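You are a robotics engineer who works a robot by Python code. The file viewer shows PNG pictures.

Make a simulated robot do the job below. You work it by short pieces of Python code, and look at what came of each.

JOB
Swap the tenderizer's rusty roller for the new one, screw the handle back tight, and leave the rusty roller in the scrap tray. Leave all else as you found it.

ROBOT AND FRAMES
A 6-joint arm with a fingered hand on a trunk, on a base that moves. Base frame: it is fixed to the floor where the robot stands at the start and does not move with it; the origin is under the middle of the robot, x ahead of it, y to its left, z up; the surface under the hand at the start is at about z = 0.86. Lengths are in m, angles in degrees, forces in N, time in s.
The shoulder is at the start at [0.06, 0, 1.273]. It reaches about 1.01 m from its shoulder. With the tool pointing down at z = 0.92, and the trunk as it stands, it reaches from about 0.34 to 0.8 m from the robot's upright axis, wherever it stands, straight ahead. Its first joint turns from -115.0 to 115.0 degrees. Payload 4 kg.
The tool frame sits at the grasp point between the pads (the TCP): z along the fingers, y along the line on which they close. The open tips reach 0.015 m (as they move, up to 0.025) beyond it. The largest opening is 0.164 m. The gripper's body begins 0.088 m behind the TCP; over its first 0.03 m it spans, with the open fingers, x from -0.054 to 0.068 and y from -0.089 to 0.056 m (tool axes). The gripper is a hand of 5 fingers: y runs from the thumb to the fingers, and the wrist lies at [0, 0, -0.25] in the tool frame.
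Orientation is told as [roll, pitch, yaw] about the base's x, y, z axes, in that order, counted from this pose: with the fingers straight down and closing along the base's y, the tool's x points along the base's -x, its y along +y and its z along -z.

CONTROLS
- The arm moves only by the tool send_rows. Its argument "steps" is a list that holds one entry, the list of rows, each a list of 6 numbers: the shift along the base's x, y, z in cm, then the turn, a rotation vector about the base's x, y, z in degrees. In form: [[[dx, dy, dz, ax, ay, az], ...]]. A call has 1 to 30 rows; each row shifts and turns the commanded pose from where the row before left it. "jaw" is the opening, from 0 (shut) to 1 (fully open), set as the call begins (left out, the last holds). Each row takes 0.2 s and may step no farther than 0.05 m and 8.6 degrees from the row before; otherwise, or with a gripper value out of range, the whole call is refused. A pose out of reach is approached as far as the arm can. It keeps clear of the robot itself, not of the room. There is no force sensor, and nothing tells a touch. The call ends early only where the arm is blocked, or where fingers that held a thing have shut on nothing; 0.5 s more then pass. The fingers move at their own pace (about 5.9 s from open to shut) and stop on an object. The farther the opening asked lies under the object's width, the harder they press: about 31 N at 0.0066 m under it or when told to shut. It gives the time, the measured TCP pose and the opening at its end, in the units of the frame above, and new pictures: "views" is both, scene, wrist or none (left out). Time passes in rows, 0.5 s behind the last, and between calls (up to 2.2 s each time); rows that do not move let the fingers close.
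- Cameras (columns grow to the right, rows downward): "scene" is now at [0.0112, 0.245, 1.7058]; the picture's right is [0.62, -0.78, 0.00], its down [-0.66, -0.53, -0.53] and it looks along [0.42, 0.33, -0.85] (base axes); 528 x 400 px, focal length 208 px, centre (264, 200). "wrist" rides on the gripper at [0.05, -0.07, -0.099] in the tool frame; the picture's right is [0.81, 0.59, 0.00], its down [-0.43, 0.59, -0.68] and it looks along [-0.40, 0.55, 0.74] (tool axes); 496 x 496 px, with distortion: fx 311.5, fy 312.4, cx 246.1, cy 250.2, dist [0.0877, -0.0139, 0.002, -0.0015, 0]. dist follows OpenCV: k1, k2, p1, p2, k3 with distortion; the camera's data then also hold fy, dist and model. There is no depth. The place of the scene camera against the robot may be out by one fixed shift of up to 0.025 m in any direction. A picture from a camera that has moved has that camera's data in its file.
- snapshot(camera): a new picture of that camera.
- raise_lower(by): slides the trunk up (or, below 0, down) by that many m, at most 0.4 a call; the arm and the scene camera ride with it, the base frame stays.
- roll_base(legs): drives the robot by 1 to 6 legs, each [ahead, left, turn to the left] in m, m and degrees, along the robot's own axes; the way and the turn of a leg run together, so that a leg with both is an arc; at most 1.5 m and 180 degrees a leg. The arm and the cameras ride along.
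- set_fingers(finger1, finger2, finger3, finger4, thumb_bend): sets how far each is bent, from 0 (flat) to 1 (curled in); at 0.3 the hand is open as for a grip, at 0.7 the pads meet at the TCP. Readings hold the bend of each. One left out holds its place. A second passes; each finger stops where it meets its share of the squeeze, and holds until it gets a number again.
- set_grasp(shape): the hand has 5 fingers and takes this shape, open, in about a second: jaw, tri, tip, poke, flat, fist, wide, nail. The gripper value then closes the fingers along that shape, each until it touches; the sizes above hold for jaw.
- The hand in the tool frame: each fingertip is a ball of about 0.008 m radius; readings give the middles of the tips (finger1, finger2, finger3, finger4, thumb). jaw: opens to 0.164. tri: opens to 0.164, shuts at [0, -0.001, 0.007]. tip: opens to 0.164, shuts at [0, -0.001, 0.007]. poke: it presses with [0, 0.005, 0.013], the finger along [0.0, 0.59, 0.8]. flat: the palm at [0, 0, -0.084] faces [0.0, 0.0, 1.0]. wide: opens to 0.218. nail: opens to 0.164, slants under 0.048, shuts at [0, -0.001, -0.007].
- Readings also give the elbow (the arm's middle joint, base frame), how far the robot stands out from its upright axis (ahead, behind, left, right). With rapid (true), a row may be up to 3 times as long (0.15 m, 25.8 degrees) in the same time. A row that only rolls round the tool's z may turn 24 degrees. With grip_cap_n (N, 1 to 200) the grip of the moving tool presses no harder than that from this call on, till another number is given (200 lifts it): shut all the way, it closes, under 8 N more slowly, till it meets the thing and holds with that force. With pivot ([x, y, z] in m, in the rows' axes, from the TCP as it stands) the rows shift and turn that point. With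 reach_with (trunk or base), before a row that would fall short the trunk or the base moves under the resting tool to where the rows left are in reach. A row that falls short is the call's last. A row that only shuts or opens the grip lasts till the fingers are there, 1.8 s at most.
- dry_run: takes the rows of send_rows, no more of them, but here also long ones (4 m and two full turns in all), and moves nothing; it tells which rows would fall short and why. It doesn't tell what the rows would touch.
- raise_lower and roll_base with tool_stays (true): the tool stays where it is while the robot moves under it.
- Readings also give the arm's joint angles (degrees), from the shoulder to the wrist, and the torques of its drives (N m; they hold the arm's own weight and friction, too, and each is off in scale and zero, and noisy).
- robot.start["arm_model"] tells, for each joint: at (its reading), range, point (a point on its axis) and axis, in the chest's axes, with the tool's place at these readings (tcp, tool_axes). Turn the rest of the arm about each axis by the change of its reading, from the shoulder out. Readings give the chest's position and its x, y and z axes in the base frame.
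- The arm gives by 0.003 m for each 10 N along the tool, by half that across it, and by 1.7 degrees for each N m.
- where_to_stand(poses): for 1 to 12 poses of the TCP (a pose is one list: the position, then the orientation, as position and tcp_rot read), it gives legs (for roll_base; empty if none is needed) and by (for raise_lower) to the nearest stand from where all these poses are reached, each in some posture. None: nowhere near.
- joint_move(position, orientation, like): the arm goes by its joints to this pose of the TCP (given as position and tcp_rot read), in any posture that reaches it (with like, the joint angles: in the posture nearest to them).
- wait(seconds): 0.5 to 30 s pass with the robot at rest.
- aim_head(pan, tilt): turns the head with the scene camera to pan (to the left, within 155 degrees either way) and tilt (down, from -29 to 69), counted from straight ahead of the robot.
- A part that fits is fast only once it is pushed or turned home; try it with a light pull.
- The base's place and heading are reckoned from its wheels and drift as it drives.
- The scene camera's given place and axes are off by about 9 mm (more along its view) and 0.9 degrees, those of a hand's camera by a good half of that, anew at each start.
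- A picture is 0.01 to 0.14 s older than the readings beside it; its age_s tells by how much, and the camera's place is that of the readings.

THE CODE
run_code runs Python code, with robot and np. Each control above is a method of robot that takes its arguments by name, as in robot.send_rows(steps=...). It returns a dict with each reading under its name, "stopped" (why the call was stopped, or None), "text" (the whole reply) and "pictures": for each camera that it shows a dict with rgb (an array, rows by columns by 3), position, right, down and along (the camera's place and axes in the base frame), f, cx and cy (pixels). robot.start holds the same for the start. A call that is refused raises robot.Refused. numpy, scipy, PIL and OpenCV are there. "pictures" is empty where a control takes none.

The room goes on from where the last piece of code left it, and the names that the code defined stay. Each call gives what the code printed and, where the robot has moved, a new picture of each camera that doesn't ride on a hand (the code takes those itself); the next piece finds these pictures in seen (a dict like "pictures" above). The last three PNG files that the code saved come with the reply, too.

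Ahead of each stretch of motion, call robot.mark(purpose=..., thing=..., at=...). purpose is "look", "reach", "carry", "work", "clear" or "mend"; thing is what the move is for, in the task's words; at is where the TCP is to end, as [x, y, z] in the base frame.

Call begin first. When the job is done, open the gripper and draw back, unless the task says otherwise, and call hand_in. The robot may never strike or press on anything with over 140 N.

Request:
begin()

```text
The code runs in /workdir/runs/start0.
t: 0.0
position: [0.3968, 0.4356, 1.1425]
tcp_rot: [-0.1, 0.1, 0.1]
width: 0.164
shape: jaw
bend: [0.3, 0.3, 0.3, 0.3, 0.3]
fingertips: [[0.0852, -0.0276, 0.0067], [0.0533, 0.0732, 0.007], [-0.0526, 0.0727, 0.007], [-0.0865, -0.0284, 0.0073], [0.0003, -0.0897, 0.0062]]
joint angles: [-52.2, 24.8, 0.0, 97.4, 0.1, 57.7, -37.9]
joint torques: [-0.02, -21.36, -1.44, -9.84, 0.17, 0.1, 0.51]
elbow: [0.1734, 0.1457, 1.5774]
trunk travel left (down, up): [-0.801, 0.189]
robot x, y, heading: [-0.0, -0.0002, 0.0]
stands out: [0.493, 0.308, 0.519, 0.308]
chest position: [-0.0005, 0.0026, 1.2728]
chest axes: [[1.0, 0.0, -0.0008], [0.0, 1.0, -0.0024], [0.0008, 0.0024, 1.0]]
head pan, tilt: [38.5, 57.8]
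at 0 s; pictures: scene
```

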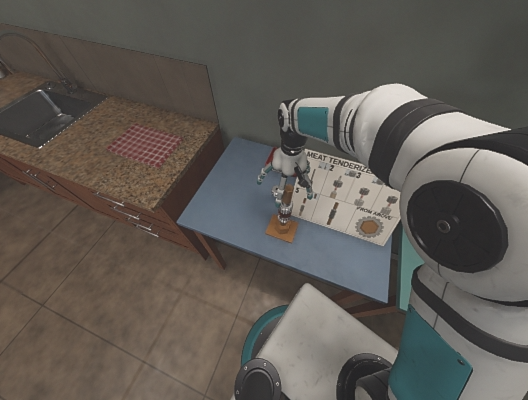

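```python
from PIL import Image
import json
print({k:v for k,v in robot.start.items() if k not in('pictures','text')})
s=robot.snapshot(camera='scene'); w=robot.snapshot(camera='wrist')
print(s['text']);print(w['text'])
sp=s['pictures']['scene']; wp=w['pictures']['wrist']
print({k:v for k,v in sp.items() if k!='rgb'});print({k:v for k,v in wp.items() if k!='rgb'})
Image.fromarray(sp['rgb']).crop((200,110,420,290)).resize((1320,1080),Image.BICUBIC).save('s.png')
Image.fromarray(wp['rgb']).resize((992,992),Image.BICUBIC).save('w.png')
```

```text
{'stopped': None, 't': 0.0, 'position': [0.3968, 0.4356, 1.1425], 'tcp_rot': [-0.1, 0.1, 0.1], 'width': 0.164, 'shape': 'jaw', 'bend': [0.3, 0.3, 0.3, 0.3, 0.3], 'fingertips': [[0.0852, -0.0276, 0.0067], [0.0533, 0.0732, 0.007], [-0.0526, 0.0727, 0.007], [-0.0865, -0.0284, 0.0073], [0.0003, -0.0897, 0.0062]], 'joint angles': [-52.2, 24.8, 0.0, 97.4, 0.1, 57.7, -37.9], 'joint torques': [-0.02, -21.36, -1.44, -9.84, 0.17, 0.1, 0.51], 'elbow': [0.1734, 0.1457, 1.5774], 'trunk travel left (down, up)': [-0.801, 0.189], 'robot x, y, heading': [-0.0, -0.0002, 0.0], 'stands out': [0.493, 0.308, 0.519, 0.308], 'chest position': [-0.0005, 0.0026, 1.2728], 'chest axes': [[1.0, 0.0, -0.0008], [0.0, 1.0, -0.0024], [0.0008, 0.0024, 1.0]], 'head pan, tilt': [38.5, 57.8], 'arm_model': {'at': [-52.17, 24.83, 0.0, 97.41, 0.05, 57.68, -37.86], 'range': [[-112.0, 112.0], [-18.0, 155.0], [0.0, 0.0], [2.0, 147.0], [-164.0, 164.0], [-81.0, 81.0], [-172.0, 172.0]], 'point': [[0.059, -0.0028, -0.0996], [0.0589, -0.0031, 0.0004], [0.0861, 0.0318, 0.0965], [0.1712, 0.1411, 0.3046], [0.2511, 0.2441, 0.2688], [0.3938, 0.428, 0.1228], [0.3939, 0.4283, 0.0528]], 'axis': [[0.0008, 0.0024, -1.0], [-0.7898, 0.6134, 0.0008], [0.0, 0.0, 0.0], [-0.7898, 0.6134, 0.0008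], [0.5192, 0.6693, -0.5315], [-0.7895, 0.6137, 0.0016], [0.001, 0.0039, -1.0]], 'slides': [False, False, False, False, False, False, False], 'tcp': [0.3941, 0.429, -0.1273], 'tool_axes': [[-1.0, 0.0, -0.001], [0.0, 1.0, 0.0039], [0.001, 0.0039, -1.0]]}}
taken
taken
{'position': array([0.0112, 0.245 , 1.7058]), 'right': array([ 0.6221, -0.7829,  0.0014]), 'down': array([-0.6632, -0.5279, -0.5306]), 'along': array([ 0.4161,  0.3292, -0.8476]), 'f': 208.4, 'cx': 264.0, 'cy': 200.0, 'age_s': 0.04}
{'position': array([0.3466, 0.3656, 1.2419]), 'right': array([-0.8084,  0.5886,  0.0019]), 'down': array([0.4351, 0.5954, 0.6754]), 'along': array([ 0.3964,  0.5468, -0.7375]), 'f': 311.5, 'cx': 246.1, 'cy': 250.2, 'fy': 312.4, 'dist': array([ 0.0877, -0.0139,  0.002 , -0.0015,  0.    ]), 'model': 'radial', 'age_s': 0.048}
at 0 s; pictures: s.png, w.png
```

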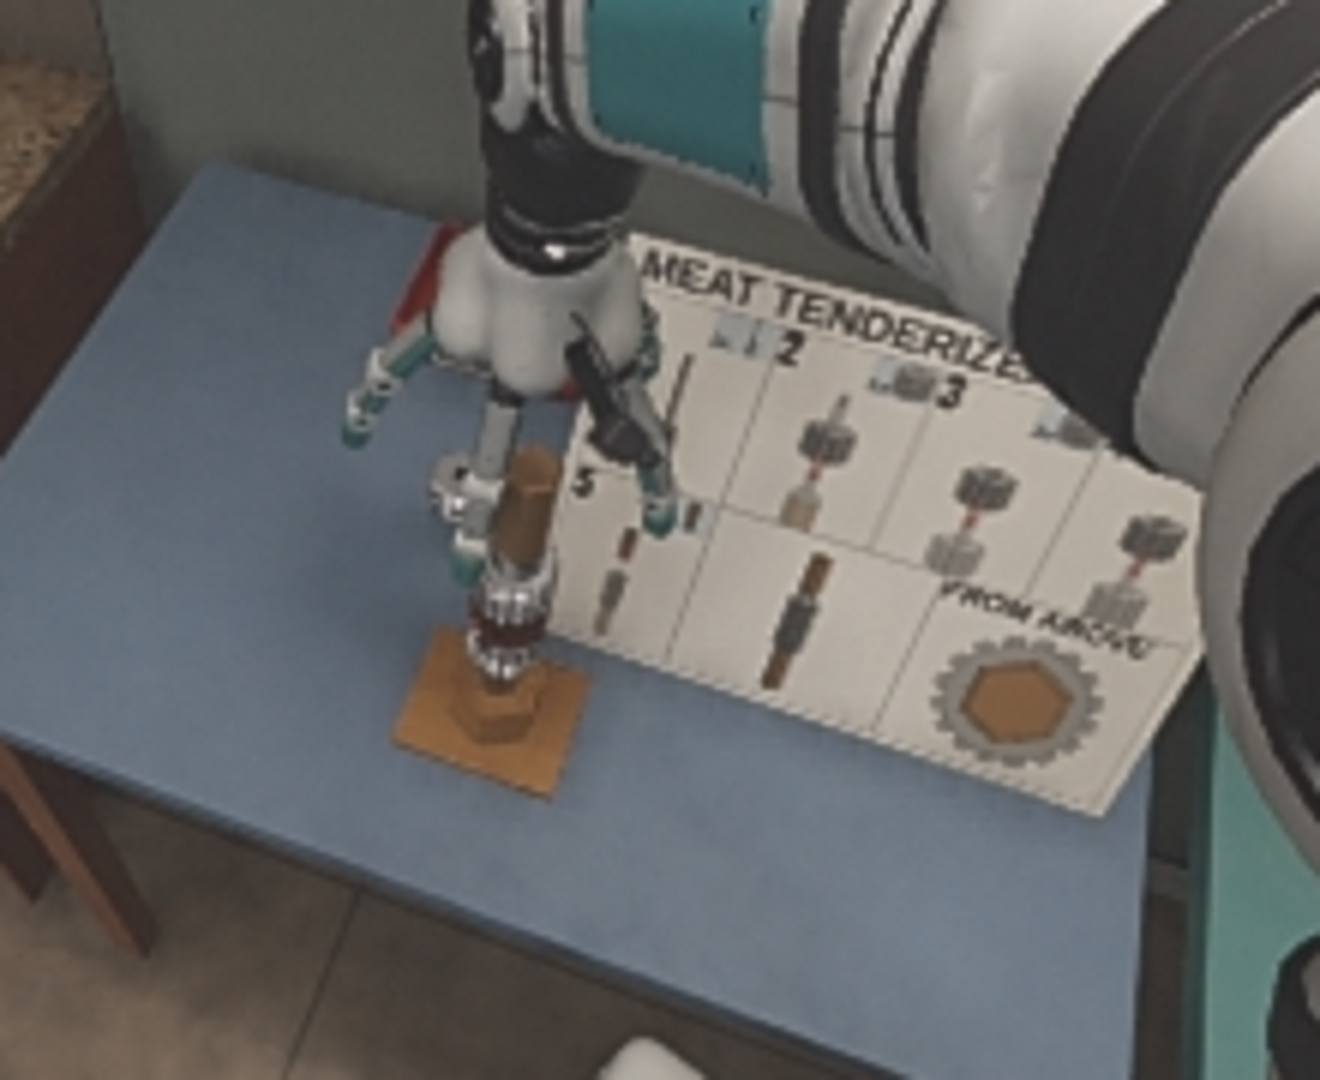

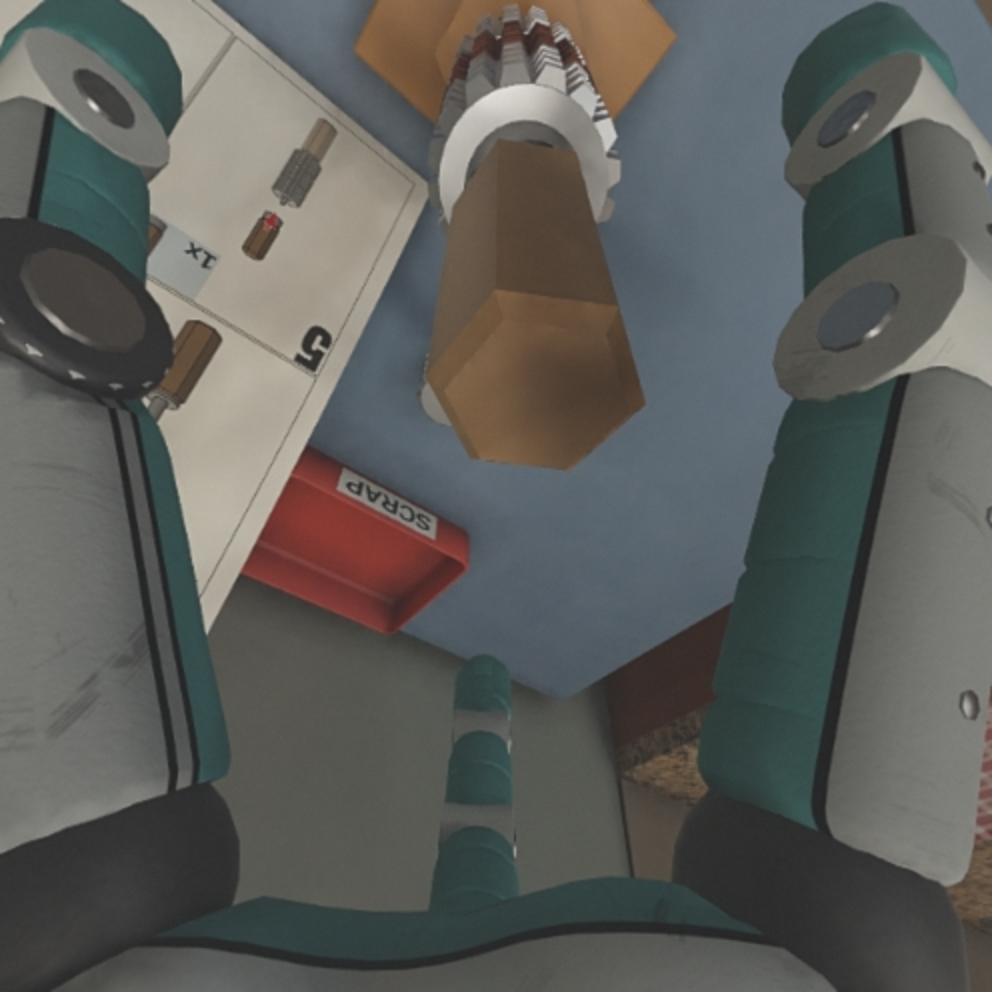

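```python
import cv2
from scipy.spatial.transform import Rotation as Rot
def snap(cam,n=1):
    ps=[robot.snapshot(camera=cam)['pictures'][cam] for _ in range(n)]
    p=dict(ps[-1]); p['rgb']=np.mean([q['rgb'].astype(float) for q in ps],0).round().astype(np.uint8)
    return p
def ray(p,u,v):
    if 'dist' in p and p['dist'] is not None:
        K=np.array([[p['f'],0,p['cx']],[0,p.get('fy',p['f']),p['cy']],[0,0,1]])
        x,y=cv2.undistortPoints(np.array([[[u,v]]],float),K,np.array(p['dist'],float))[0,0]
    else:
        x=(u-p['cx'])/p['f']; y=(v-p['cy'])/p['f']
    d=np.array(p['right'])*x+np.array(p['down'])*y+np.array(p['along'])
    return np.array(p['position']),d/np.linalg.norm(d)
def onz(p,u,v,z):
    o,d=ray(p,u,v); return o+d*(z-o[2])/d[2]
def proj(p,P):
    P=np.atleast_2d(P)-np.array(p['position'])
    x=P@np.array(p['right']); y=P@np.array(p['down']); z=P@np.array(p['along'])
    x=x/z;y=y/z
    if 'dist' in p and p['dist'] is not None:
        k1,k2,p1,p2,k3=p['dist']; r2=x*x+y*y; rad=1+k1*r2+k2*r2**2+k3*r2**3
        x,y=x*rad+2*p1*x*y+p2*(r2+2*x*x), y*rad+p1*(r2+2*y*y)+2*p2*x*y
    return np.stack([p['f']*x+p['cx'],p.get('fy',p['f'])*y+p['cy']],1)
def tri(rs):
    A=np.zeros((3,3));b=np.zeros(3)
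    for o,d in rs:
        M=np.eye(3)-np.outer(d,d);A+=M;b+=M@o
    X=np.linalg.solve(A,b)
    return X,[float(np.linalg.norm(np.cross(X-o,d))) for o,d in rs]
def crop(p,box,k,name,gain=1.0,grid=0):
    im=Image.fromarray(np.clip(p['rgb']*gain,0,255).astype(np.uint8)).crop(box)
    im=im.resize((im.width*k,im.height*k),Image.LANCZOS)
    if grid:
        from PIL import ImageDraw
        d=ImageDraw.Draw(im)
        for u in range(-(-box[0]//grid)*grid,box[2],grid):
            X=(u-box[0]+.5)*k; d.line([(X,0),(X,8)],fill=(255,255,0)); d.text((X+2,8),str(u),fill=(255,255,0))
        for v in range(-(-box[1]//grid)*grid,box[3],grid):
            Y=(v-box[1]+.5)*k; d.line([(0,Y),(8,Y)],fill=(255,255,0)); d.text((10,Y-4),str(v),fill=(255,255,0))
    im.save(name); return im
S0=snap('scene',6); W0=snap('wrist',4)
print(np.abs(S0['rgb'].astype(float)-sp['rgb']).mean())
crop(S0,(250,160,320,250),12,'a.png',1.4,10)
crop(S0,(285,140,405,250),10,'b.png',1.3,10)
crop(W0,(170,0,350,245),5,'c.png',1.4,20)
```

```text
0.6374573863636364
at 0 s; pictures: a.png, b.png, c.png
```

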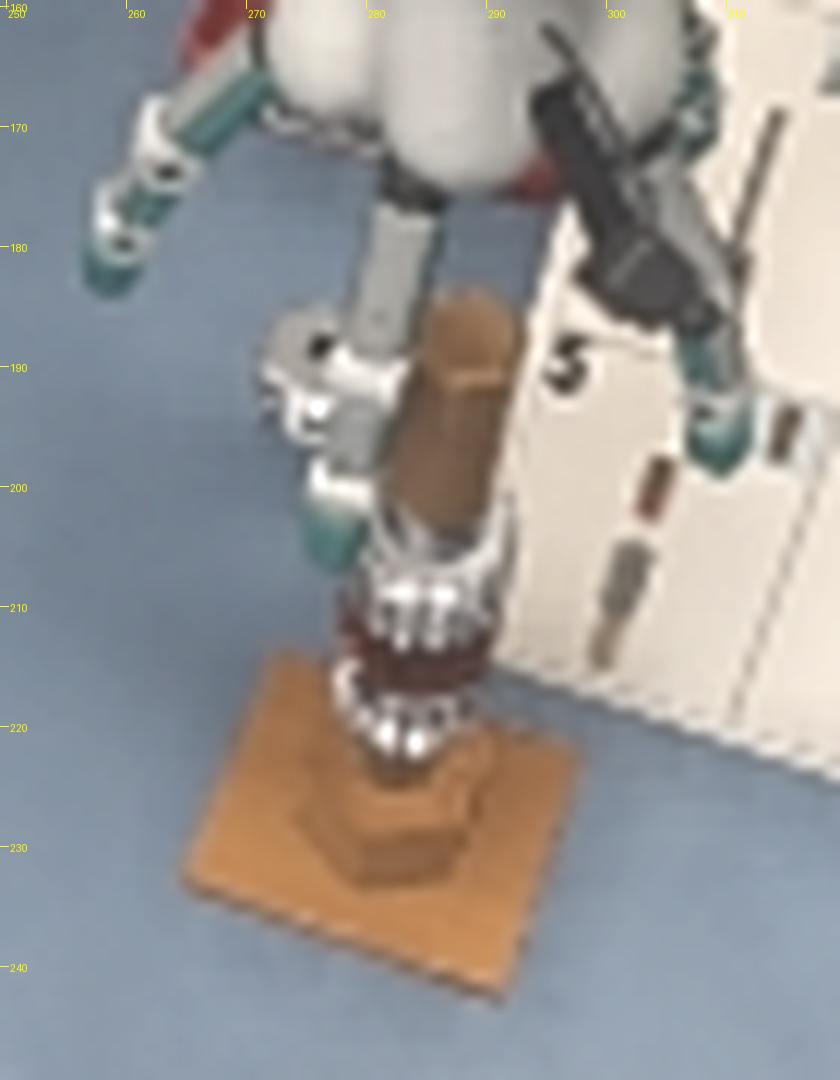

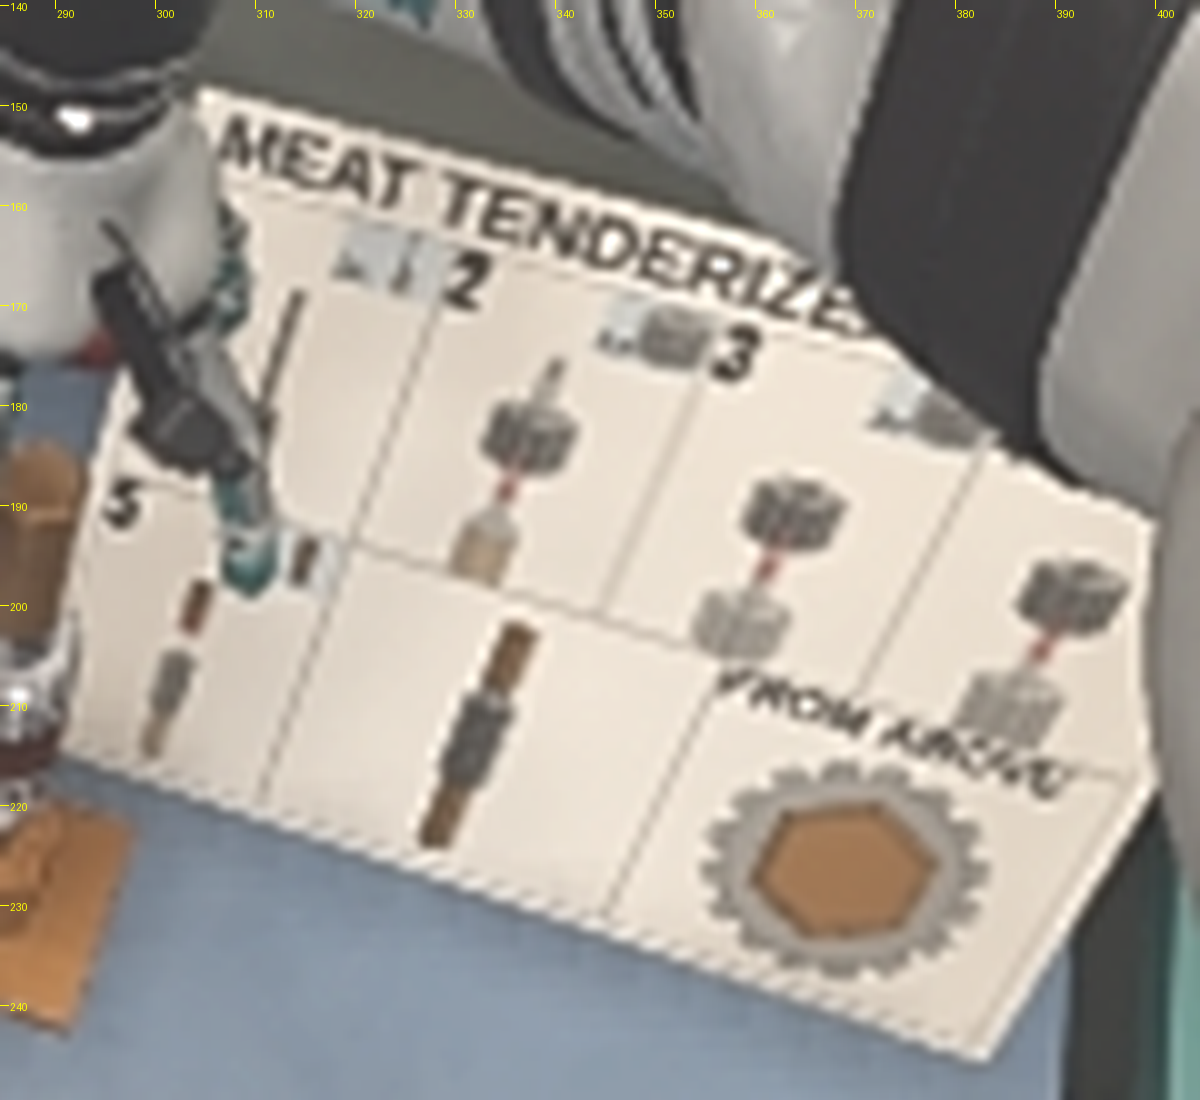

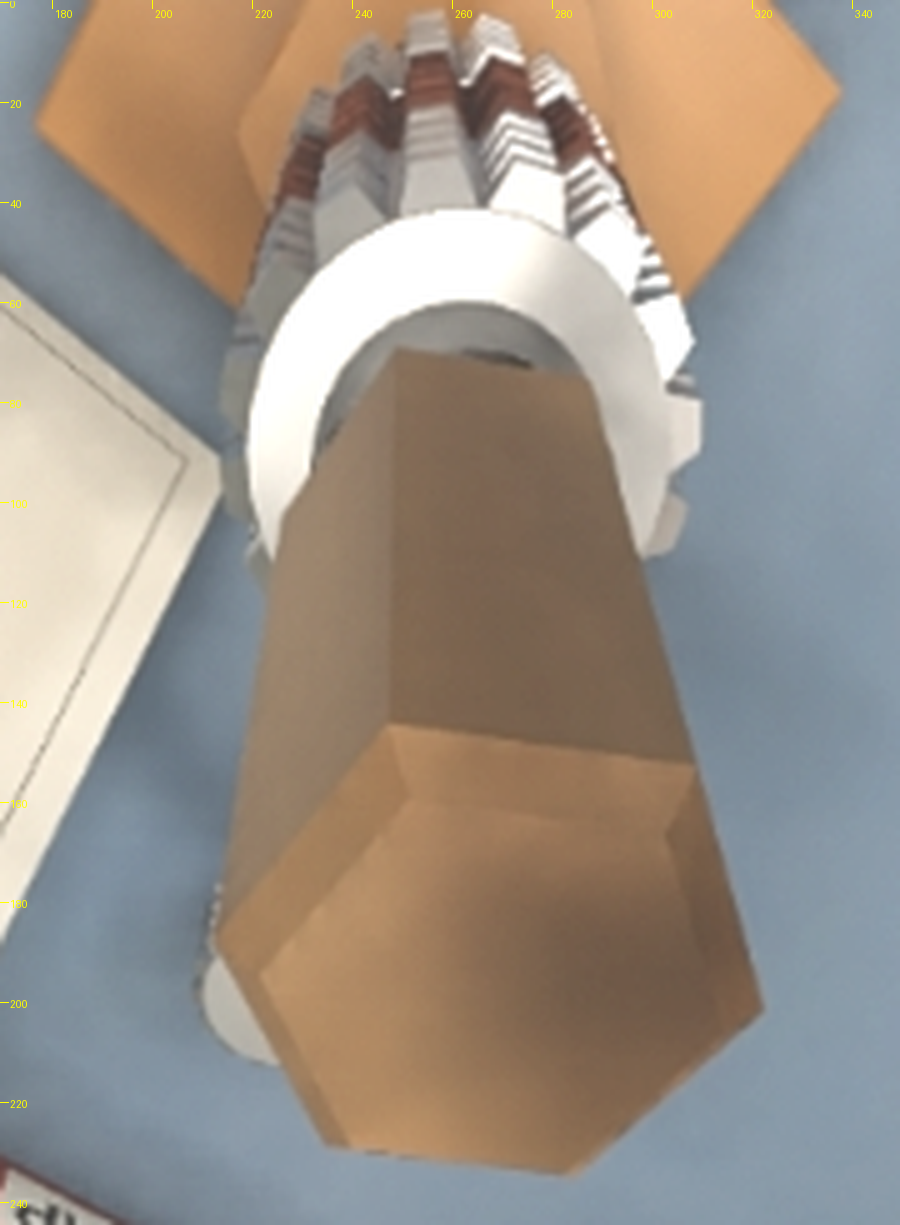

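```python
np.set_printoptions(precision=4,suppress=True,linewidth=160)
print('handle top',tri([ray(S0,288.3,187),ray(W0,268,197)]))
print('plate corner R',tri([ray(S0,298,222),ray(W0,176.5,24)]))
print('plate corner L',tri([ray(S0,264.7,232.5),ray(W0,337.5,18)]))
print('card corner',tri([ray(S0,289,214.5),ray(W0,215,92)]))
print('table far-left corner',tri([ray(S0,235.5,136.5),ray(W0,280,350)]))
for z in(0.86,0.865):
  print([onz(S0,u,v,z) for u,v in [(264.7,232.5),(291,242.5),(298,222),(272,214)]])
  print([onz(W0,u,v,z) for u,v in [(337.5,18),(176.5,24)]])
print('table',[onz(S0,u,v,.86) for u,v in [(235.5,136.5),(177,222),(388,303),(391,240)]])
print('new roller',onz(S0,276,188,.89),onz(W0,225,198,.89))
print('tray',[onz(W0,u,v,.885) for u,v in [(234,266),(234,285),(195,316),(154,224),(122,288)]])
print('card',[onz(S0,u,v,.86) for u,v in [(289,214.5),(383,245)]])
crop(W0,(100,150,300,350),5,'c.png',1.4,20)
crop(S0,(170,125,330,260),8,'a.png',1.4,10)
```

```text
handle top (array([0.3844, 0.4342, 1.1279]), [0.003474761250795599, 0.0034747612507955027])
plate corner R (array([0.4227, 0.3727, 0.882 ]), [0.006153743191191946, 0.006153743191191806])
plate corner L (array([0.3005, 0.4638, 0.8504]), [0.005583518933497381, 0.005583518933497634])
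card corner (array([0.4408, 0.4364, 0.8514]), [0.00041855595780226787, 0.0004185559578022147])
table far-left corner (array([0.7165, 1.0318, 0.8031]), [0.0031655559772549077, 0.00316555597725477])
[array([0.2974, 0.467 , 0.86  ]), array([0.3311, 0.3513, 0.86  ]), array([0.4303, 0.3815, 0.86  ]), array([0.3899, 0.4975, 0.86  ])]
[array([0.3021, 0.4558, 0.86  ]), array([0.4307, 0.3675, 0.86  ])]
[array([0.2957, 0.4657, 0.865 ]), array([0.3292, 0.3507, 0.865 ]), array([0.4278, 0.3806, 0.865 ]), array([0.3876, 0.496 , 0.865 ])]
[array([0.3026, 0.4546, 0.865 ]), array([0.4296, 0.3675, 0.865 ])]
table [array([0.6684, 0.9811, 0.86  ]), array([0.092 , 0.8065, 0.86  ]), array([ 0.3609, -0.0582,  0.86  ]), array([0.6067, 0.0228, 0.86  ])]
new roller [0.5006 0.5591 0.89  ] [0.5032 0.5344 0.89  ]
tray [array([0.5748, 0.6467, 0.885 ]), array([0.6031, 0.6835, 0.885 ]), array([0.7168, 0.7098, 0.885 ]), array([0.6148, 0.5115, 0.885 ]), array([0.7615, 0.5754, 0.885 ])]
card [array([0.4364, 0.4349, 0.86  ]), array([0.5638, 0.041 , 0.86  ])]
at 0 s; pictures: c.png, a.png
```

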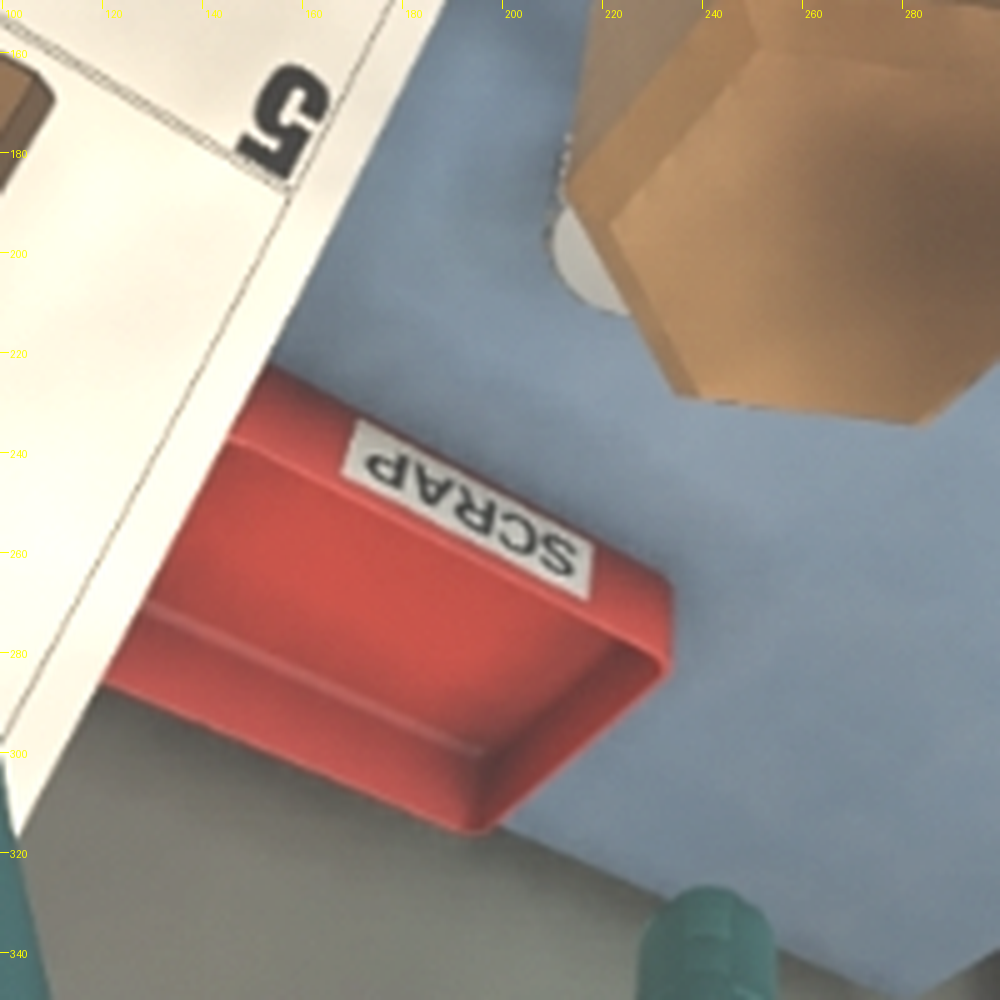

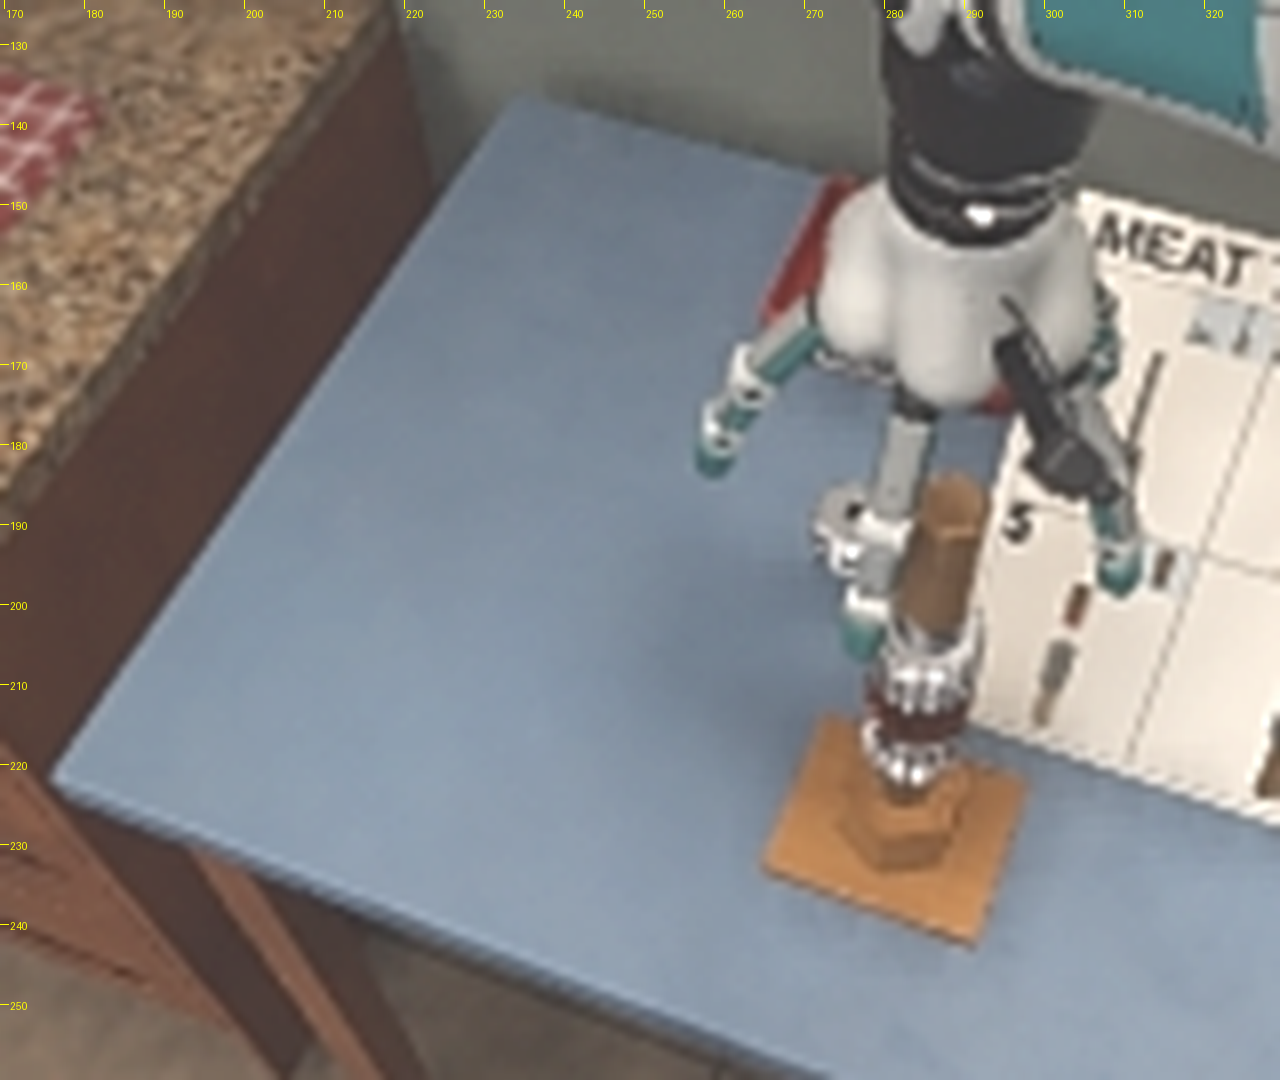

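```python
R0=np.diag([-1.,1,-1])
def Rtool(r): return Rot.from_euler('xyz',r['tcp_rot'],degrees=True).as_matrix()@R0
def tips(r): return np.array(r['position'])+np.array(r['fingertips'])@Rtool(r).T
st=robot.start
print(tips(st)); print(proj(S0,tips(st))); print(proj(W0,tips(st)))
for z in (1.12,1.14,1.15,1.16,1.17):
    P=np.array([onz(W0,u,v,z) for u,v in [(247,144),(308,152.5),(322,200.5),(212.5,185)]])
    c=(P[2]+P[3])/2
    print(z,c,np.linalg.norm(P-c,axis=1),np.degrees(np.arctan2((P-c)[:,1],(P-c)[:,0])),proj(S0,c))
# card's left edge
o1,d1=ray(W0,215,92);o2,d2=ray(W0,103,316); n=np.cross(d1,d2)
o,d=ray(S0,304.5,148); print('card top left',o+d*((o1-o)@n)/(d@n))
A=np.array([0.4364,0.4349,.86]); e=np.array([0.5638,0.041,.86])-A; e/=np.linalg.norm(e)
print(o+d*((A-o)@e)/(d@e), onz(W0,215,92,.86))
print(Rtool(st).T@(W0['position']-np.array(st['position'])),Rtool(st).T@W0['right'],Rtool(st).T@W0['down'],Rtool(st).T@W0['along'])
```

```text
[[0.3116 0.4078 1.136 ]
 [0.3434 0.5087 1.1355]
 [0.4493 0.5084 1.1353]
 [0.4833 0.4073 1.1351]
 [0.3966 0.3459 1.1365]]
[[282.4644 205.3943]
 [263.8211 183.2696]
 [282.1438 164.8743]
 [311.1051 172.7279]
 [313.3138 197.9061]]
[[445.9274  17.0547]
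 [423.9055 274.9152]
 [247.4074 342.298 ]
 [ 68.8293 275.5674]
 [ 46.1985  16.5187]]
1.12 [0.3834 0.4336 1.12  ] [0.0247 0.0244 0.0253 0.0253] [-102.9883 -164.884   134.5904  -45.4096] [[288.2672 189.6216]]
1.14 [0.3773 0.4224 1.14  ] [0.0206 0.0204 0.0211 0.0211] [-102.9883 -164.884   134.5904  -45.4096] [[290.5914 189.0546]]
1.15 [0.3743 0.4168 1.15  ] [0.0186 0.0184 0.0191 0.0191] [-102.9883 -164.884   134.5904  -45.4096] [[291.8129 188.7566]]
1.16 [0.3713 0.4113 1.16  ] [0.0166 0.0164 0.017  0.017 ] [-102.9883 -164.884   134.5904  -45.4096] [[293.0768 188.4483]]
1.17 [0.3683 0.4057 1.17  ] [0.0146 0.0144 0.0149 0.0149] [-102.9883 -164.884   134.5904  -45.4096] [[294.3852 188.1291]]
card top left [0.9338 0.6505 0.7668]
[0.4623 0.4433 1.2467] [0.4387 0.4344 0.86  ]
[ 0.0505 -0.0701 -0.0992] [ 0.8074  0.59   -0.0015] [-0.435   0.5935 -0.6772] [-0.3986  0.5474  0.7359]
at 0 s; pictures: none, as the robot has not moved
```

```python
def zat(p,u,v,xy):
    o,d=ray(p,u,v); t=((np.array(xy)-o[:2])@d[:2])/(d[:2]@d[:2]); return o+d*t
V=[onz(W0,u,v,1.16) for u,v in [(247,144),(308,152.5),(212.5,185)]]
print('handle bottom',zat(W0,248,69,V[0][:2]),zat(W0,287,75,V[1][:2]),zat(W0,226,103,V[2][:2]))
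for z in (1.06,1.05,1.04,1.03,1.02):
    P=np.array([onz(W0,u,v,z) for u,v in [(219,90),(302.5,85),(260,41),(230,55),(293,56),(224,110),(299,109)]])
    A_=np.c_[2*P[:,:2],np.ones(len(P))]; s_=np.linalg.lstsq(A_,(P[:,:2]**2).sum(1),rcond=None)[0]
    print(z,s_[:2],np.sqrt(s_[2]+s_[0]**2+s_[1]**2),proj(S0,[*s_[:2],z])-[4.3,1.3])
def plane(p,a,b):
    n=np.cross(ray(p,*a)[1],ray(p,*b)[1]);return n/np.linalg.norm(n)
N=np.array([plane(S0,(289,214.5),(304.5,148)),plane(S0,(383,245),(400,218)),plane(S0,(310.5,220),(328.5,169)),plane(S0,(345,231),(356,206)),plane(S0,(370,210),(383,184)),plane(W0,(215,92),(103,316))])
up=np.linalg.svd(N)[2][-1]; up*=np.sign(up[2]); print('card up',up,up@e)
nc=np.cross(e,up)
for uv in [(304.5,148),(399,191)]:
    o,d=ray(S0,*uv); print(o+d*((A-o)@nc)/(d@nc))
crop(W0,(60,20,220,220),6,'c.png',1.2,20)
```

```text
handle bottom [0.3669 0.3955 1.0845] [0.3542 0.4072 1.0862] [0.3826 0.3998 1.0879]
1.06 [0.3708 0.413 ] 0.022381640591541237 [[284.9909 203.0033]]
1.05 [0.3721 0.4156] 0.02361207712763021 [[284.3278 203.7816]]
1.04 [0.3734 0.4182] 0.024842513663729995 [[283.6817 204.54  ]]
1.03 [0.3748 0.4208] 0.0260729501998215 [[283.0519 205.2792]]
1.02 [0.3761 0.4234] 0.027303386735913465 [[282.4379 206.    ]]
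card up [0.4528 0.1556 0.8779] -0.008668872997369025
[0.5742 0.4924 1.1329]
[0.6597 0.1263 1.0756]
at 0 s; pictures: c.png
```

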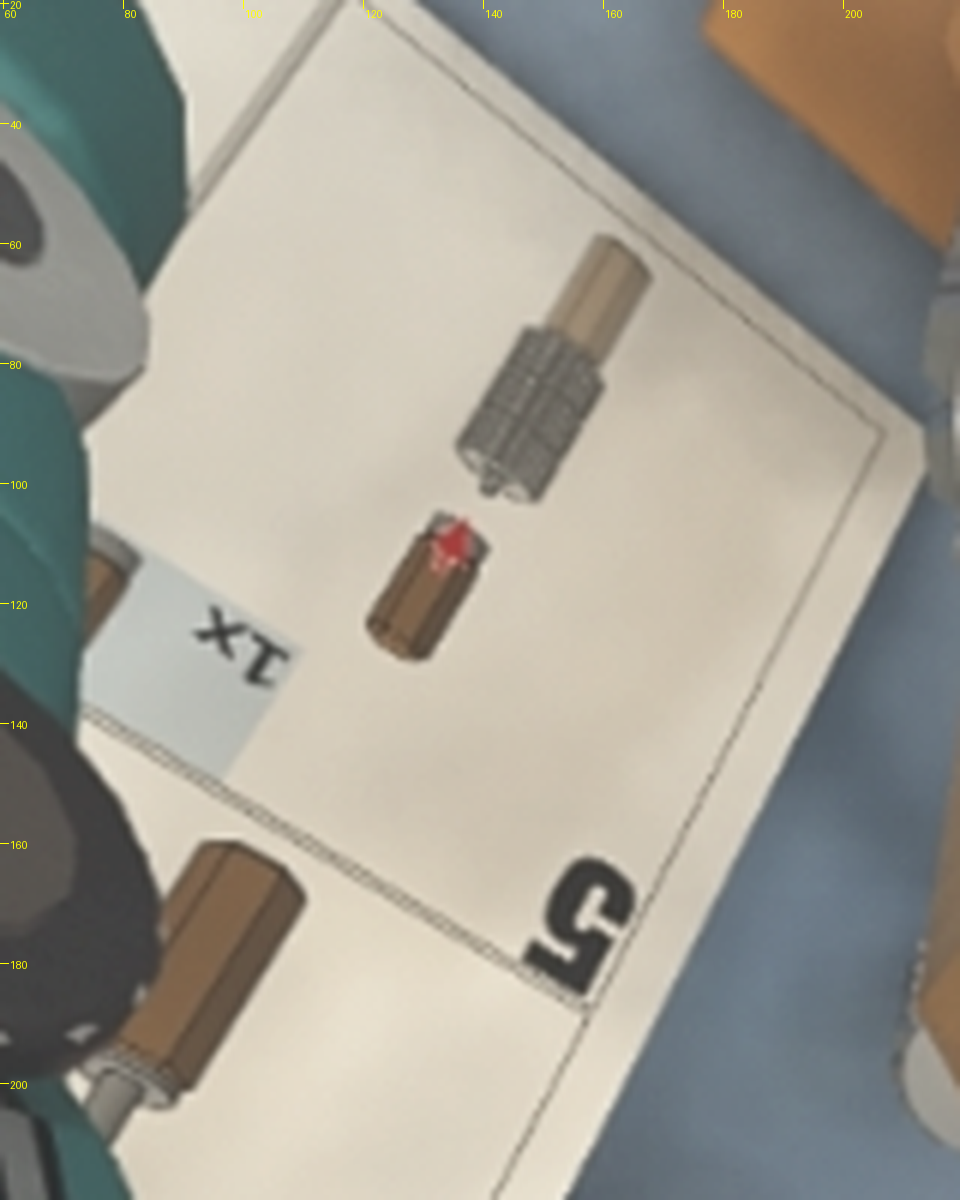

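```python
cmd={'p':np.array(st['position'],float),'yaw':0.0}
LOG=[]; PICS={'W0':(W0,st)}
def show(r):
    print('t',r['t'],'pos',r['position'],'cmd',cmd['p'],'rot',r['tcp_rot'],'cmdyaw',round(cmd['yaw'],1),'w',r['width'],'stopped',r['stopped'])
    print('   q',r['joint angles'],'tau',r['joint torques'],'bend',r['bend'])
def send(rows,quiet=False,**kw):
    global last
    rows=[[float(x) for x in r] for r in rows]
    r=robot.send_rows(steps=[rows],**kw)
    a=np.array(rows); cmd['p']=cmd['p']+a[:,:3].sum(0)/100; cmd['yaw']+=a[:,5].sum()
    last=r; LOG.append((dict(p=cmd['p'].copy(),yaw=cmd['yaw']),{k:v for k,v in r.items() if k!='pictures'}))
    if not quiet: show(r)
    if r['stopped']: print(r['text'])
    return r
def line(p=None,yaw=None,step=0.03,n=None,astep=8.5):
    dp=np.zeros(3) if p is None else np.array(p)-cmd['p']; dy=0 if yaw is None else yaw-cmd['yaw']
    if n is None: n=int(max(1,np.ceil(np.linalg.norm(dp)/step),np.ceil(abs(dy)/astep)))
    return [[*(dp/n*100),0,0,dy/n]]*n
def wpic(name,n=3):
    p=snap('wrist',n); PICS[name]=(p,last); return p
robot.mark(purpose='reach',thing='top handle of the tenderizer',at=[0.371,0.411,1.137])
send(line([0.371,0.411,1.1425],-68),jaw=0.7)
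W1=wpic('W1'); S1=snap('scene',4)
crop(W1,(0,0,496,496),2,'a.png',1.3,20)
crop(S1,(240,130,330,250),10,'b.png',1.4,10)
```

```text
t 2.8 pos [0.3709, 0.4093, 1.1444] cmd [0.371  0.411  1.1425] rot [0.0, -0.2, -67.7] cmdyaw -68.0 w 0.1131 stopped None
   q [-52.8, 19.6, 0.0, 104.9, -0.2, 55.4, 30.7] tau [0.33, -19.72, -1.32, -9.65, 0.23, 0.19, 0.47] bend [0.42, 0.42, 0.42, 0.42, 0.43]
at 3 s; pictures: scene, a.png, b.png
```

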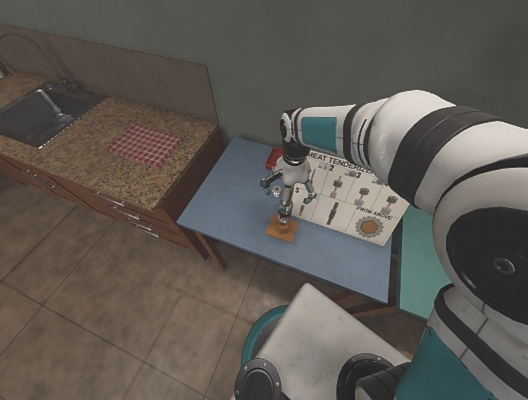

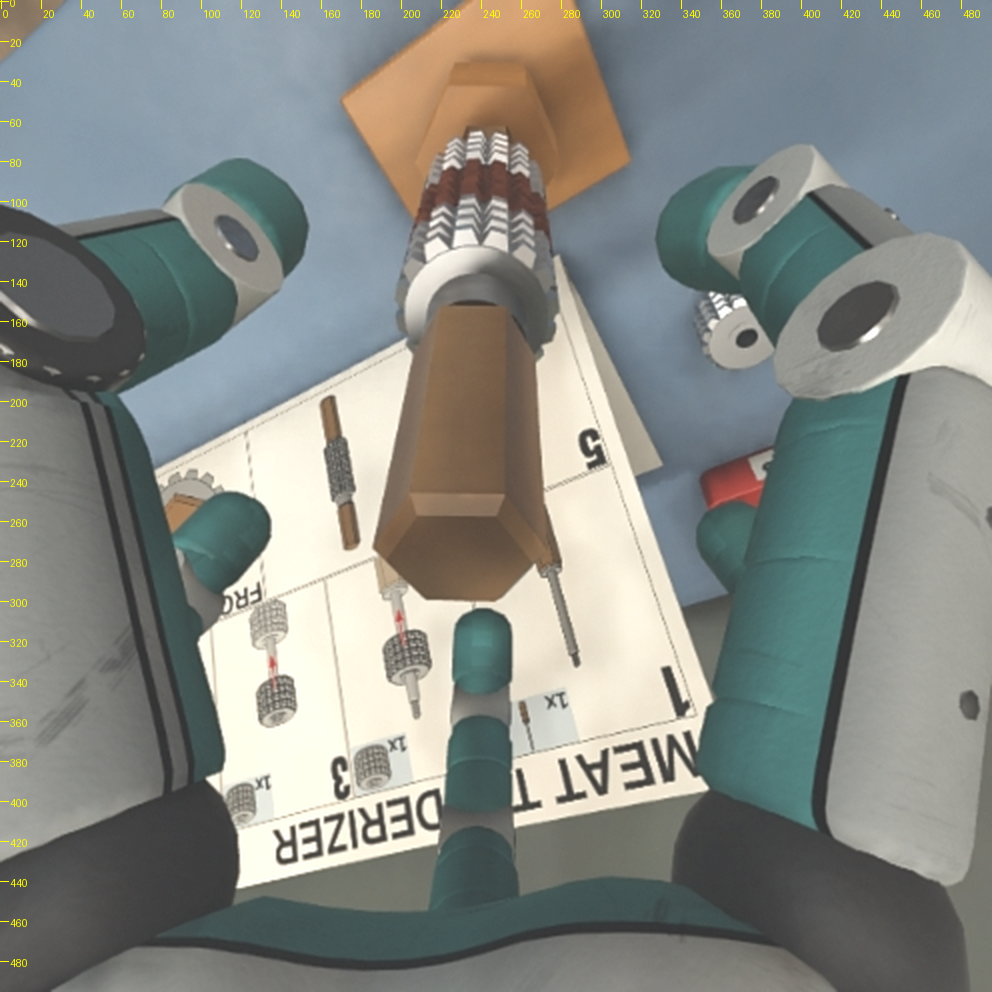

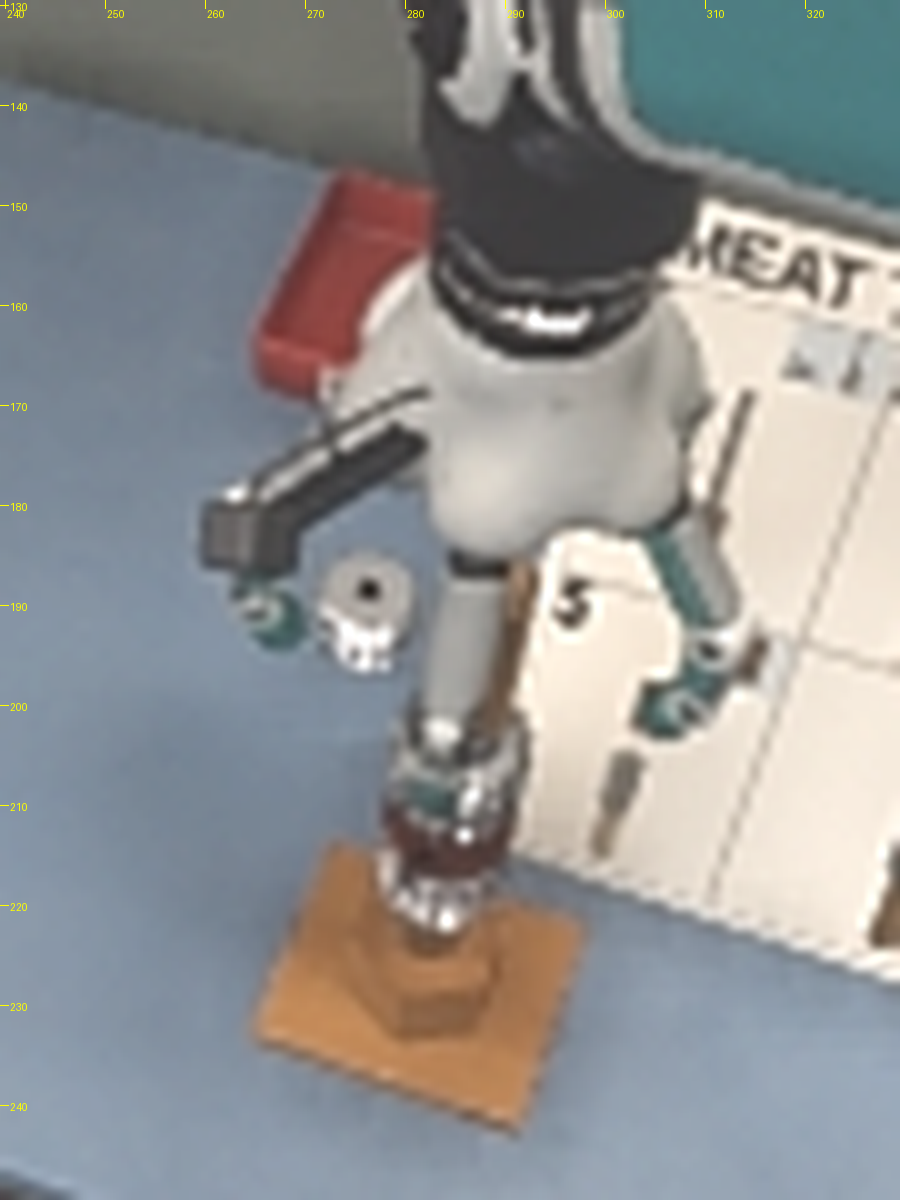

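```python
send(line(None,-160,astep=23))
W2=wpic('W2'); S2=snap('scene',4)
crop(W2,(0,0,496,496),2,'a.png',1.3,20)
crop(W1,(160,20,320,310),5,'b.png',1.3,10)
crop(W2,(160,20,320,310),5,'c.png',1.3,10)
```

```text
t 4.1 pos [0.3709, 0.4093, 1.1444] cmd [0.371  0.411  1.1425] rot [0.2, 0.2, -160.3] cmdyaw -160.0 w 0.1131 stopped None
   q [-52.8, 19.5, 0.0, 105.0, -0.2, 55.3, 123.2] tau [-0.08, -20.17, -1.12, -8.88, 0.19, -0.04, 0.46] bend [0.42, 0.42, 0.42, 0.42, 0.43]
at 4 s; pictures: scene, a.png, b.png, c.png
```

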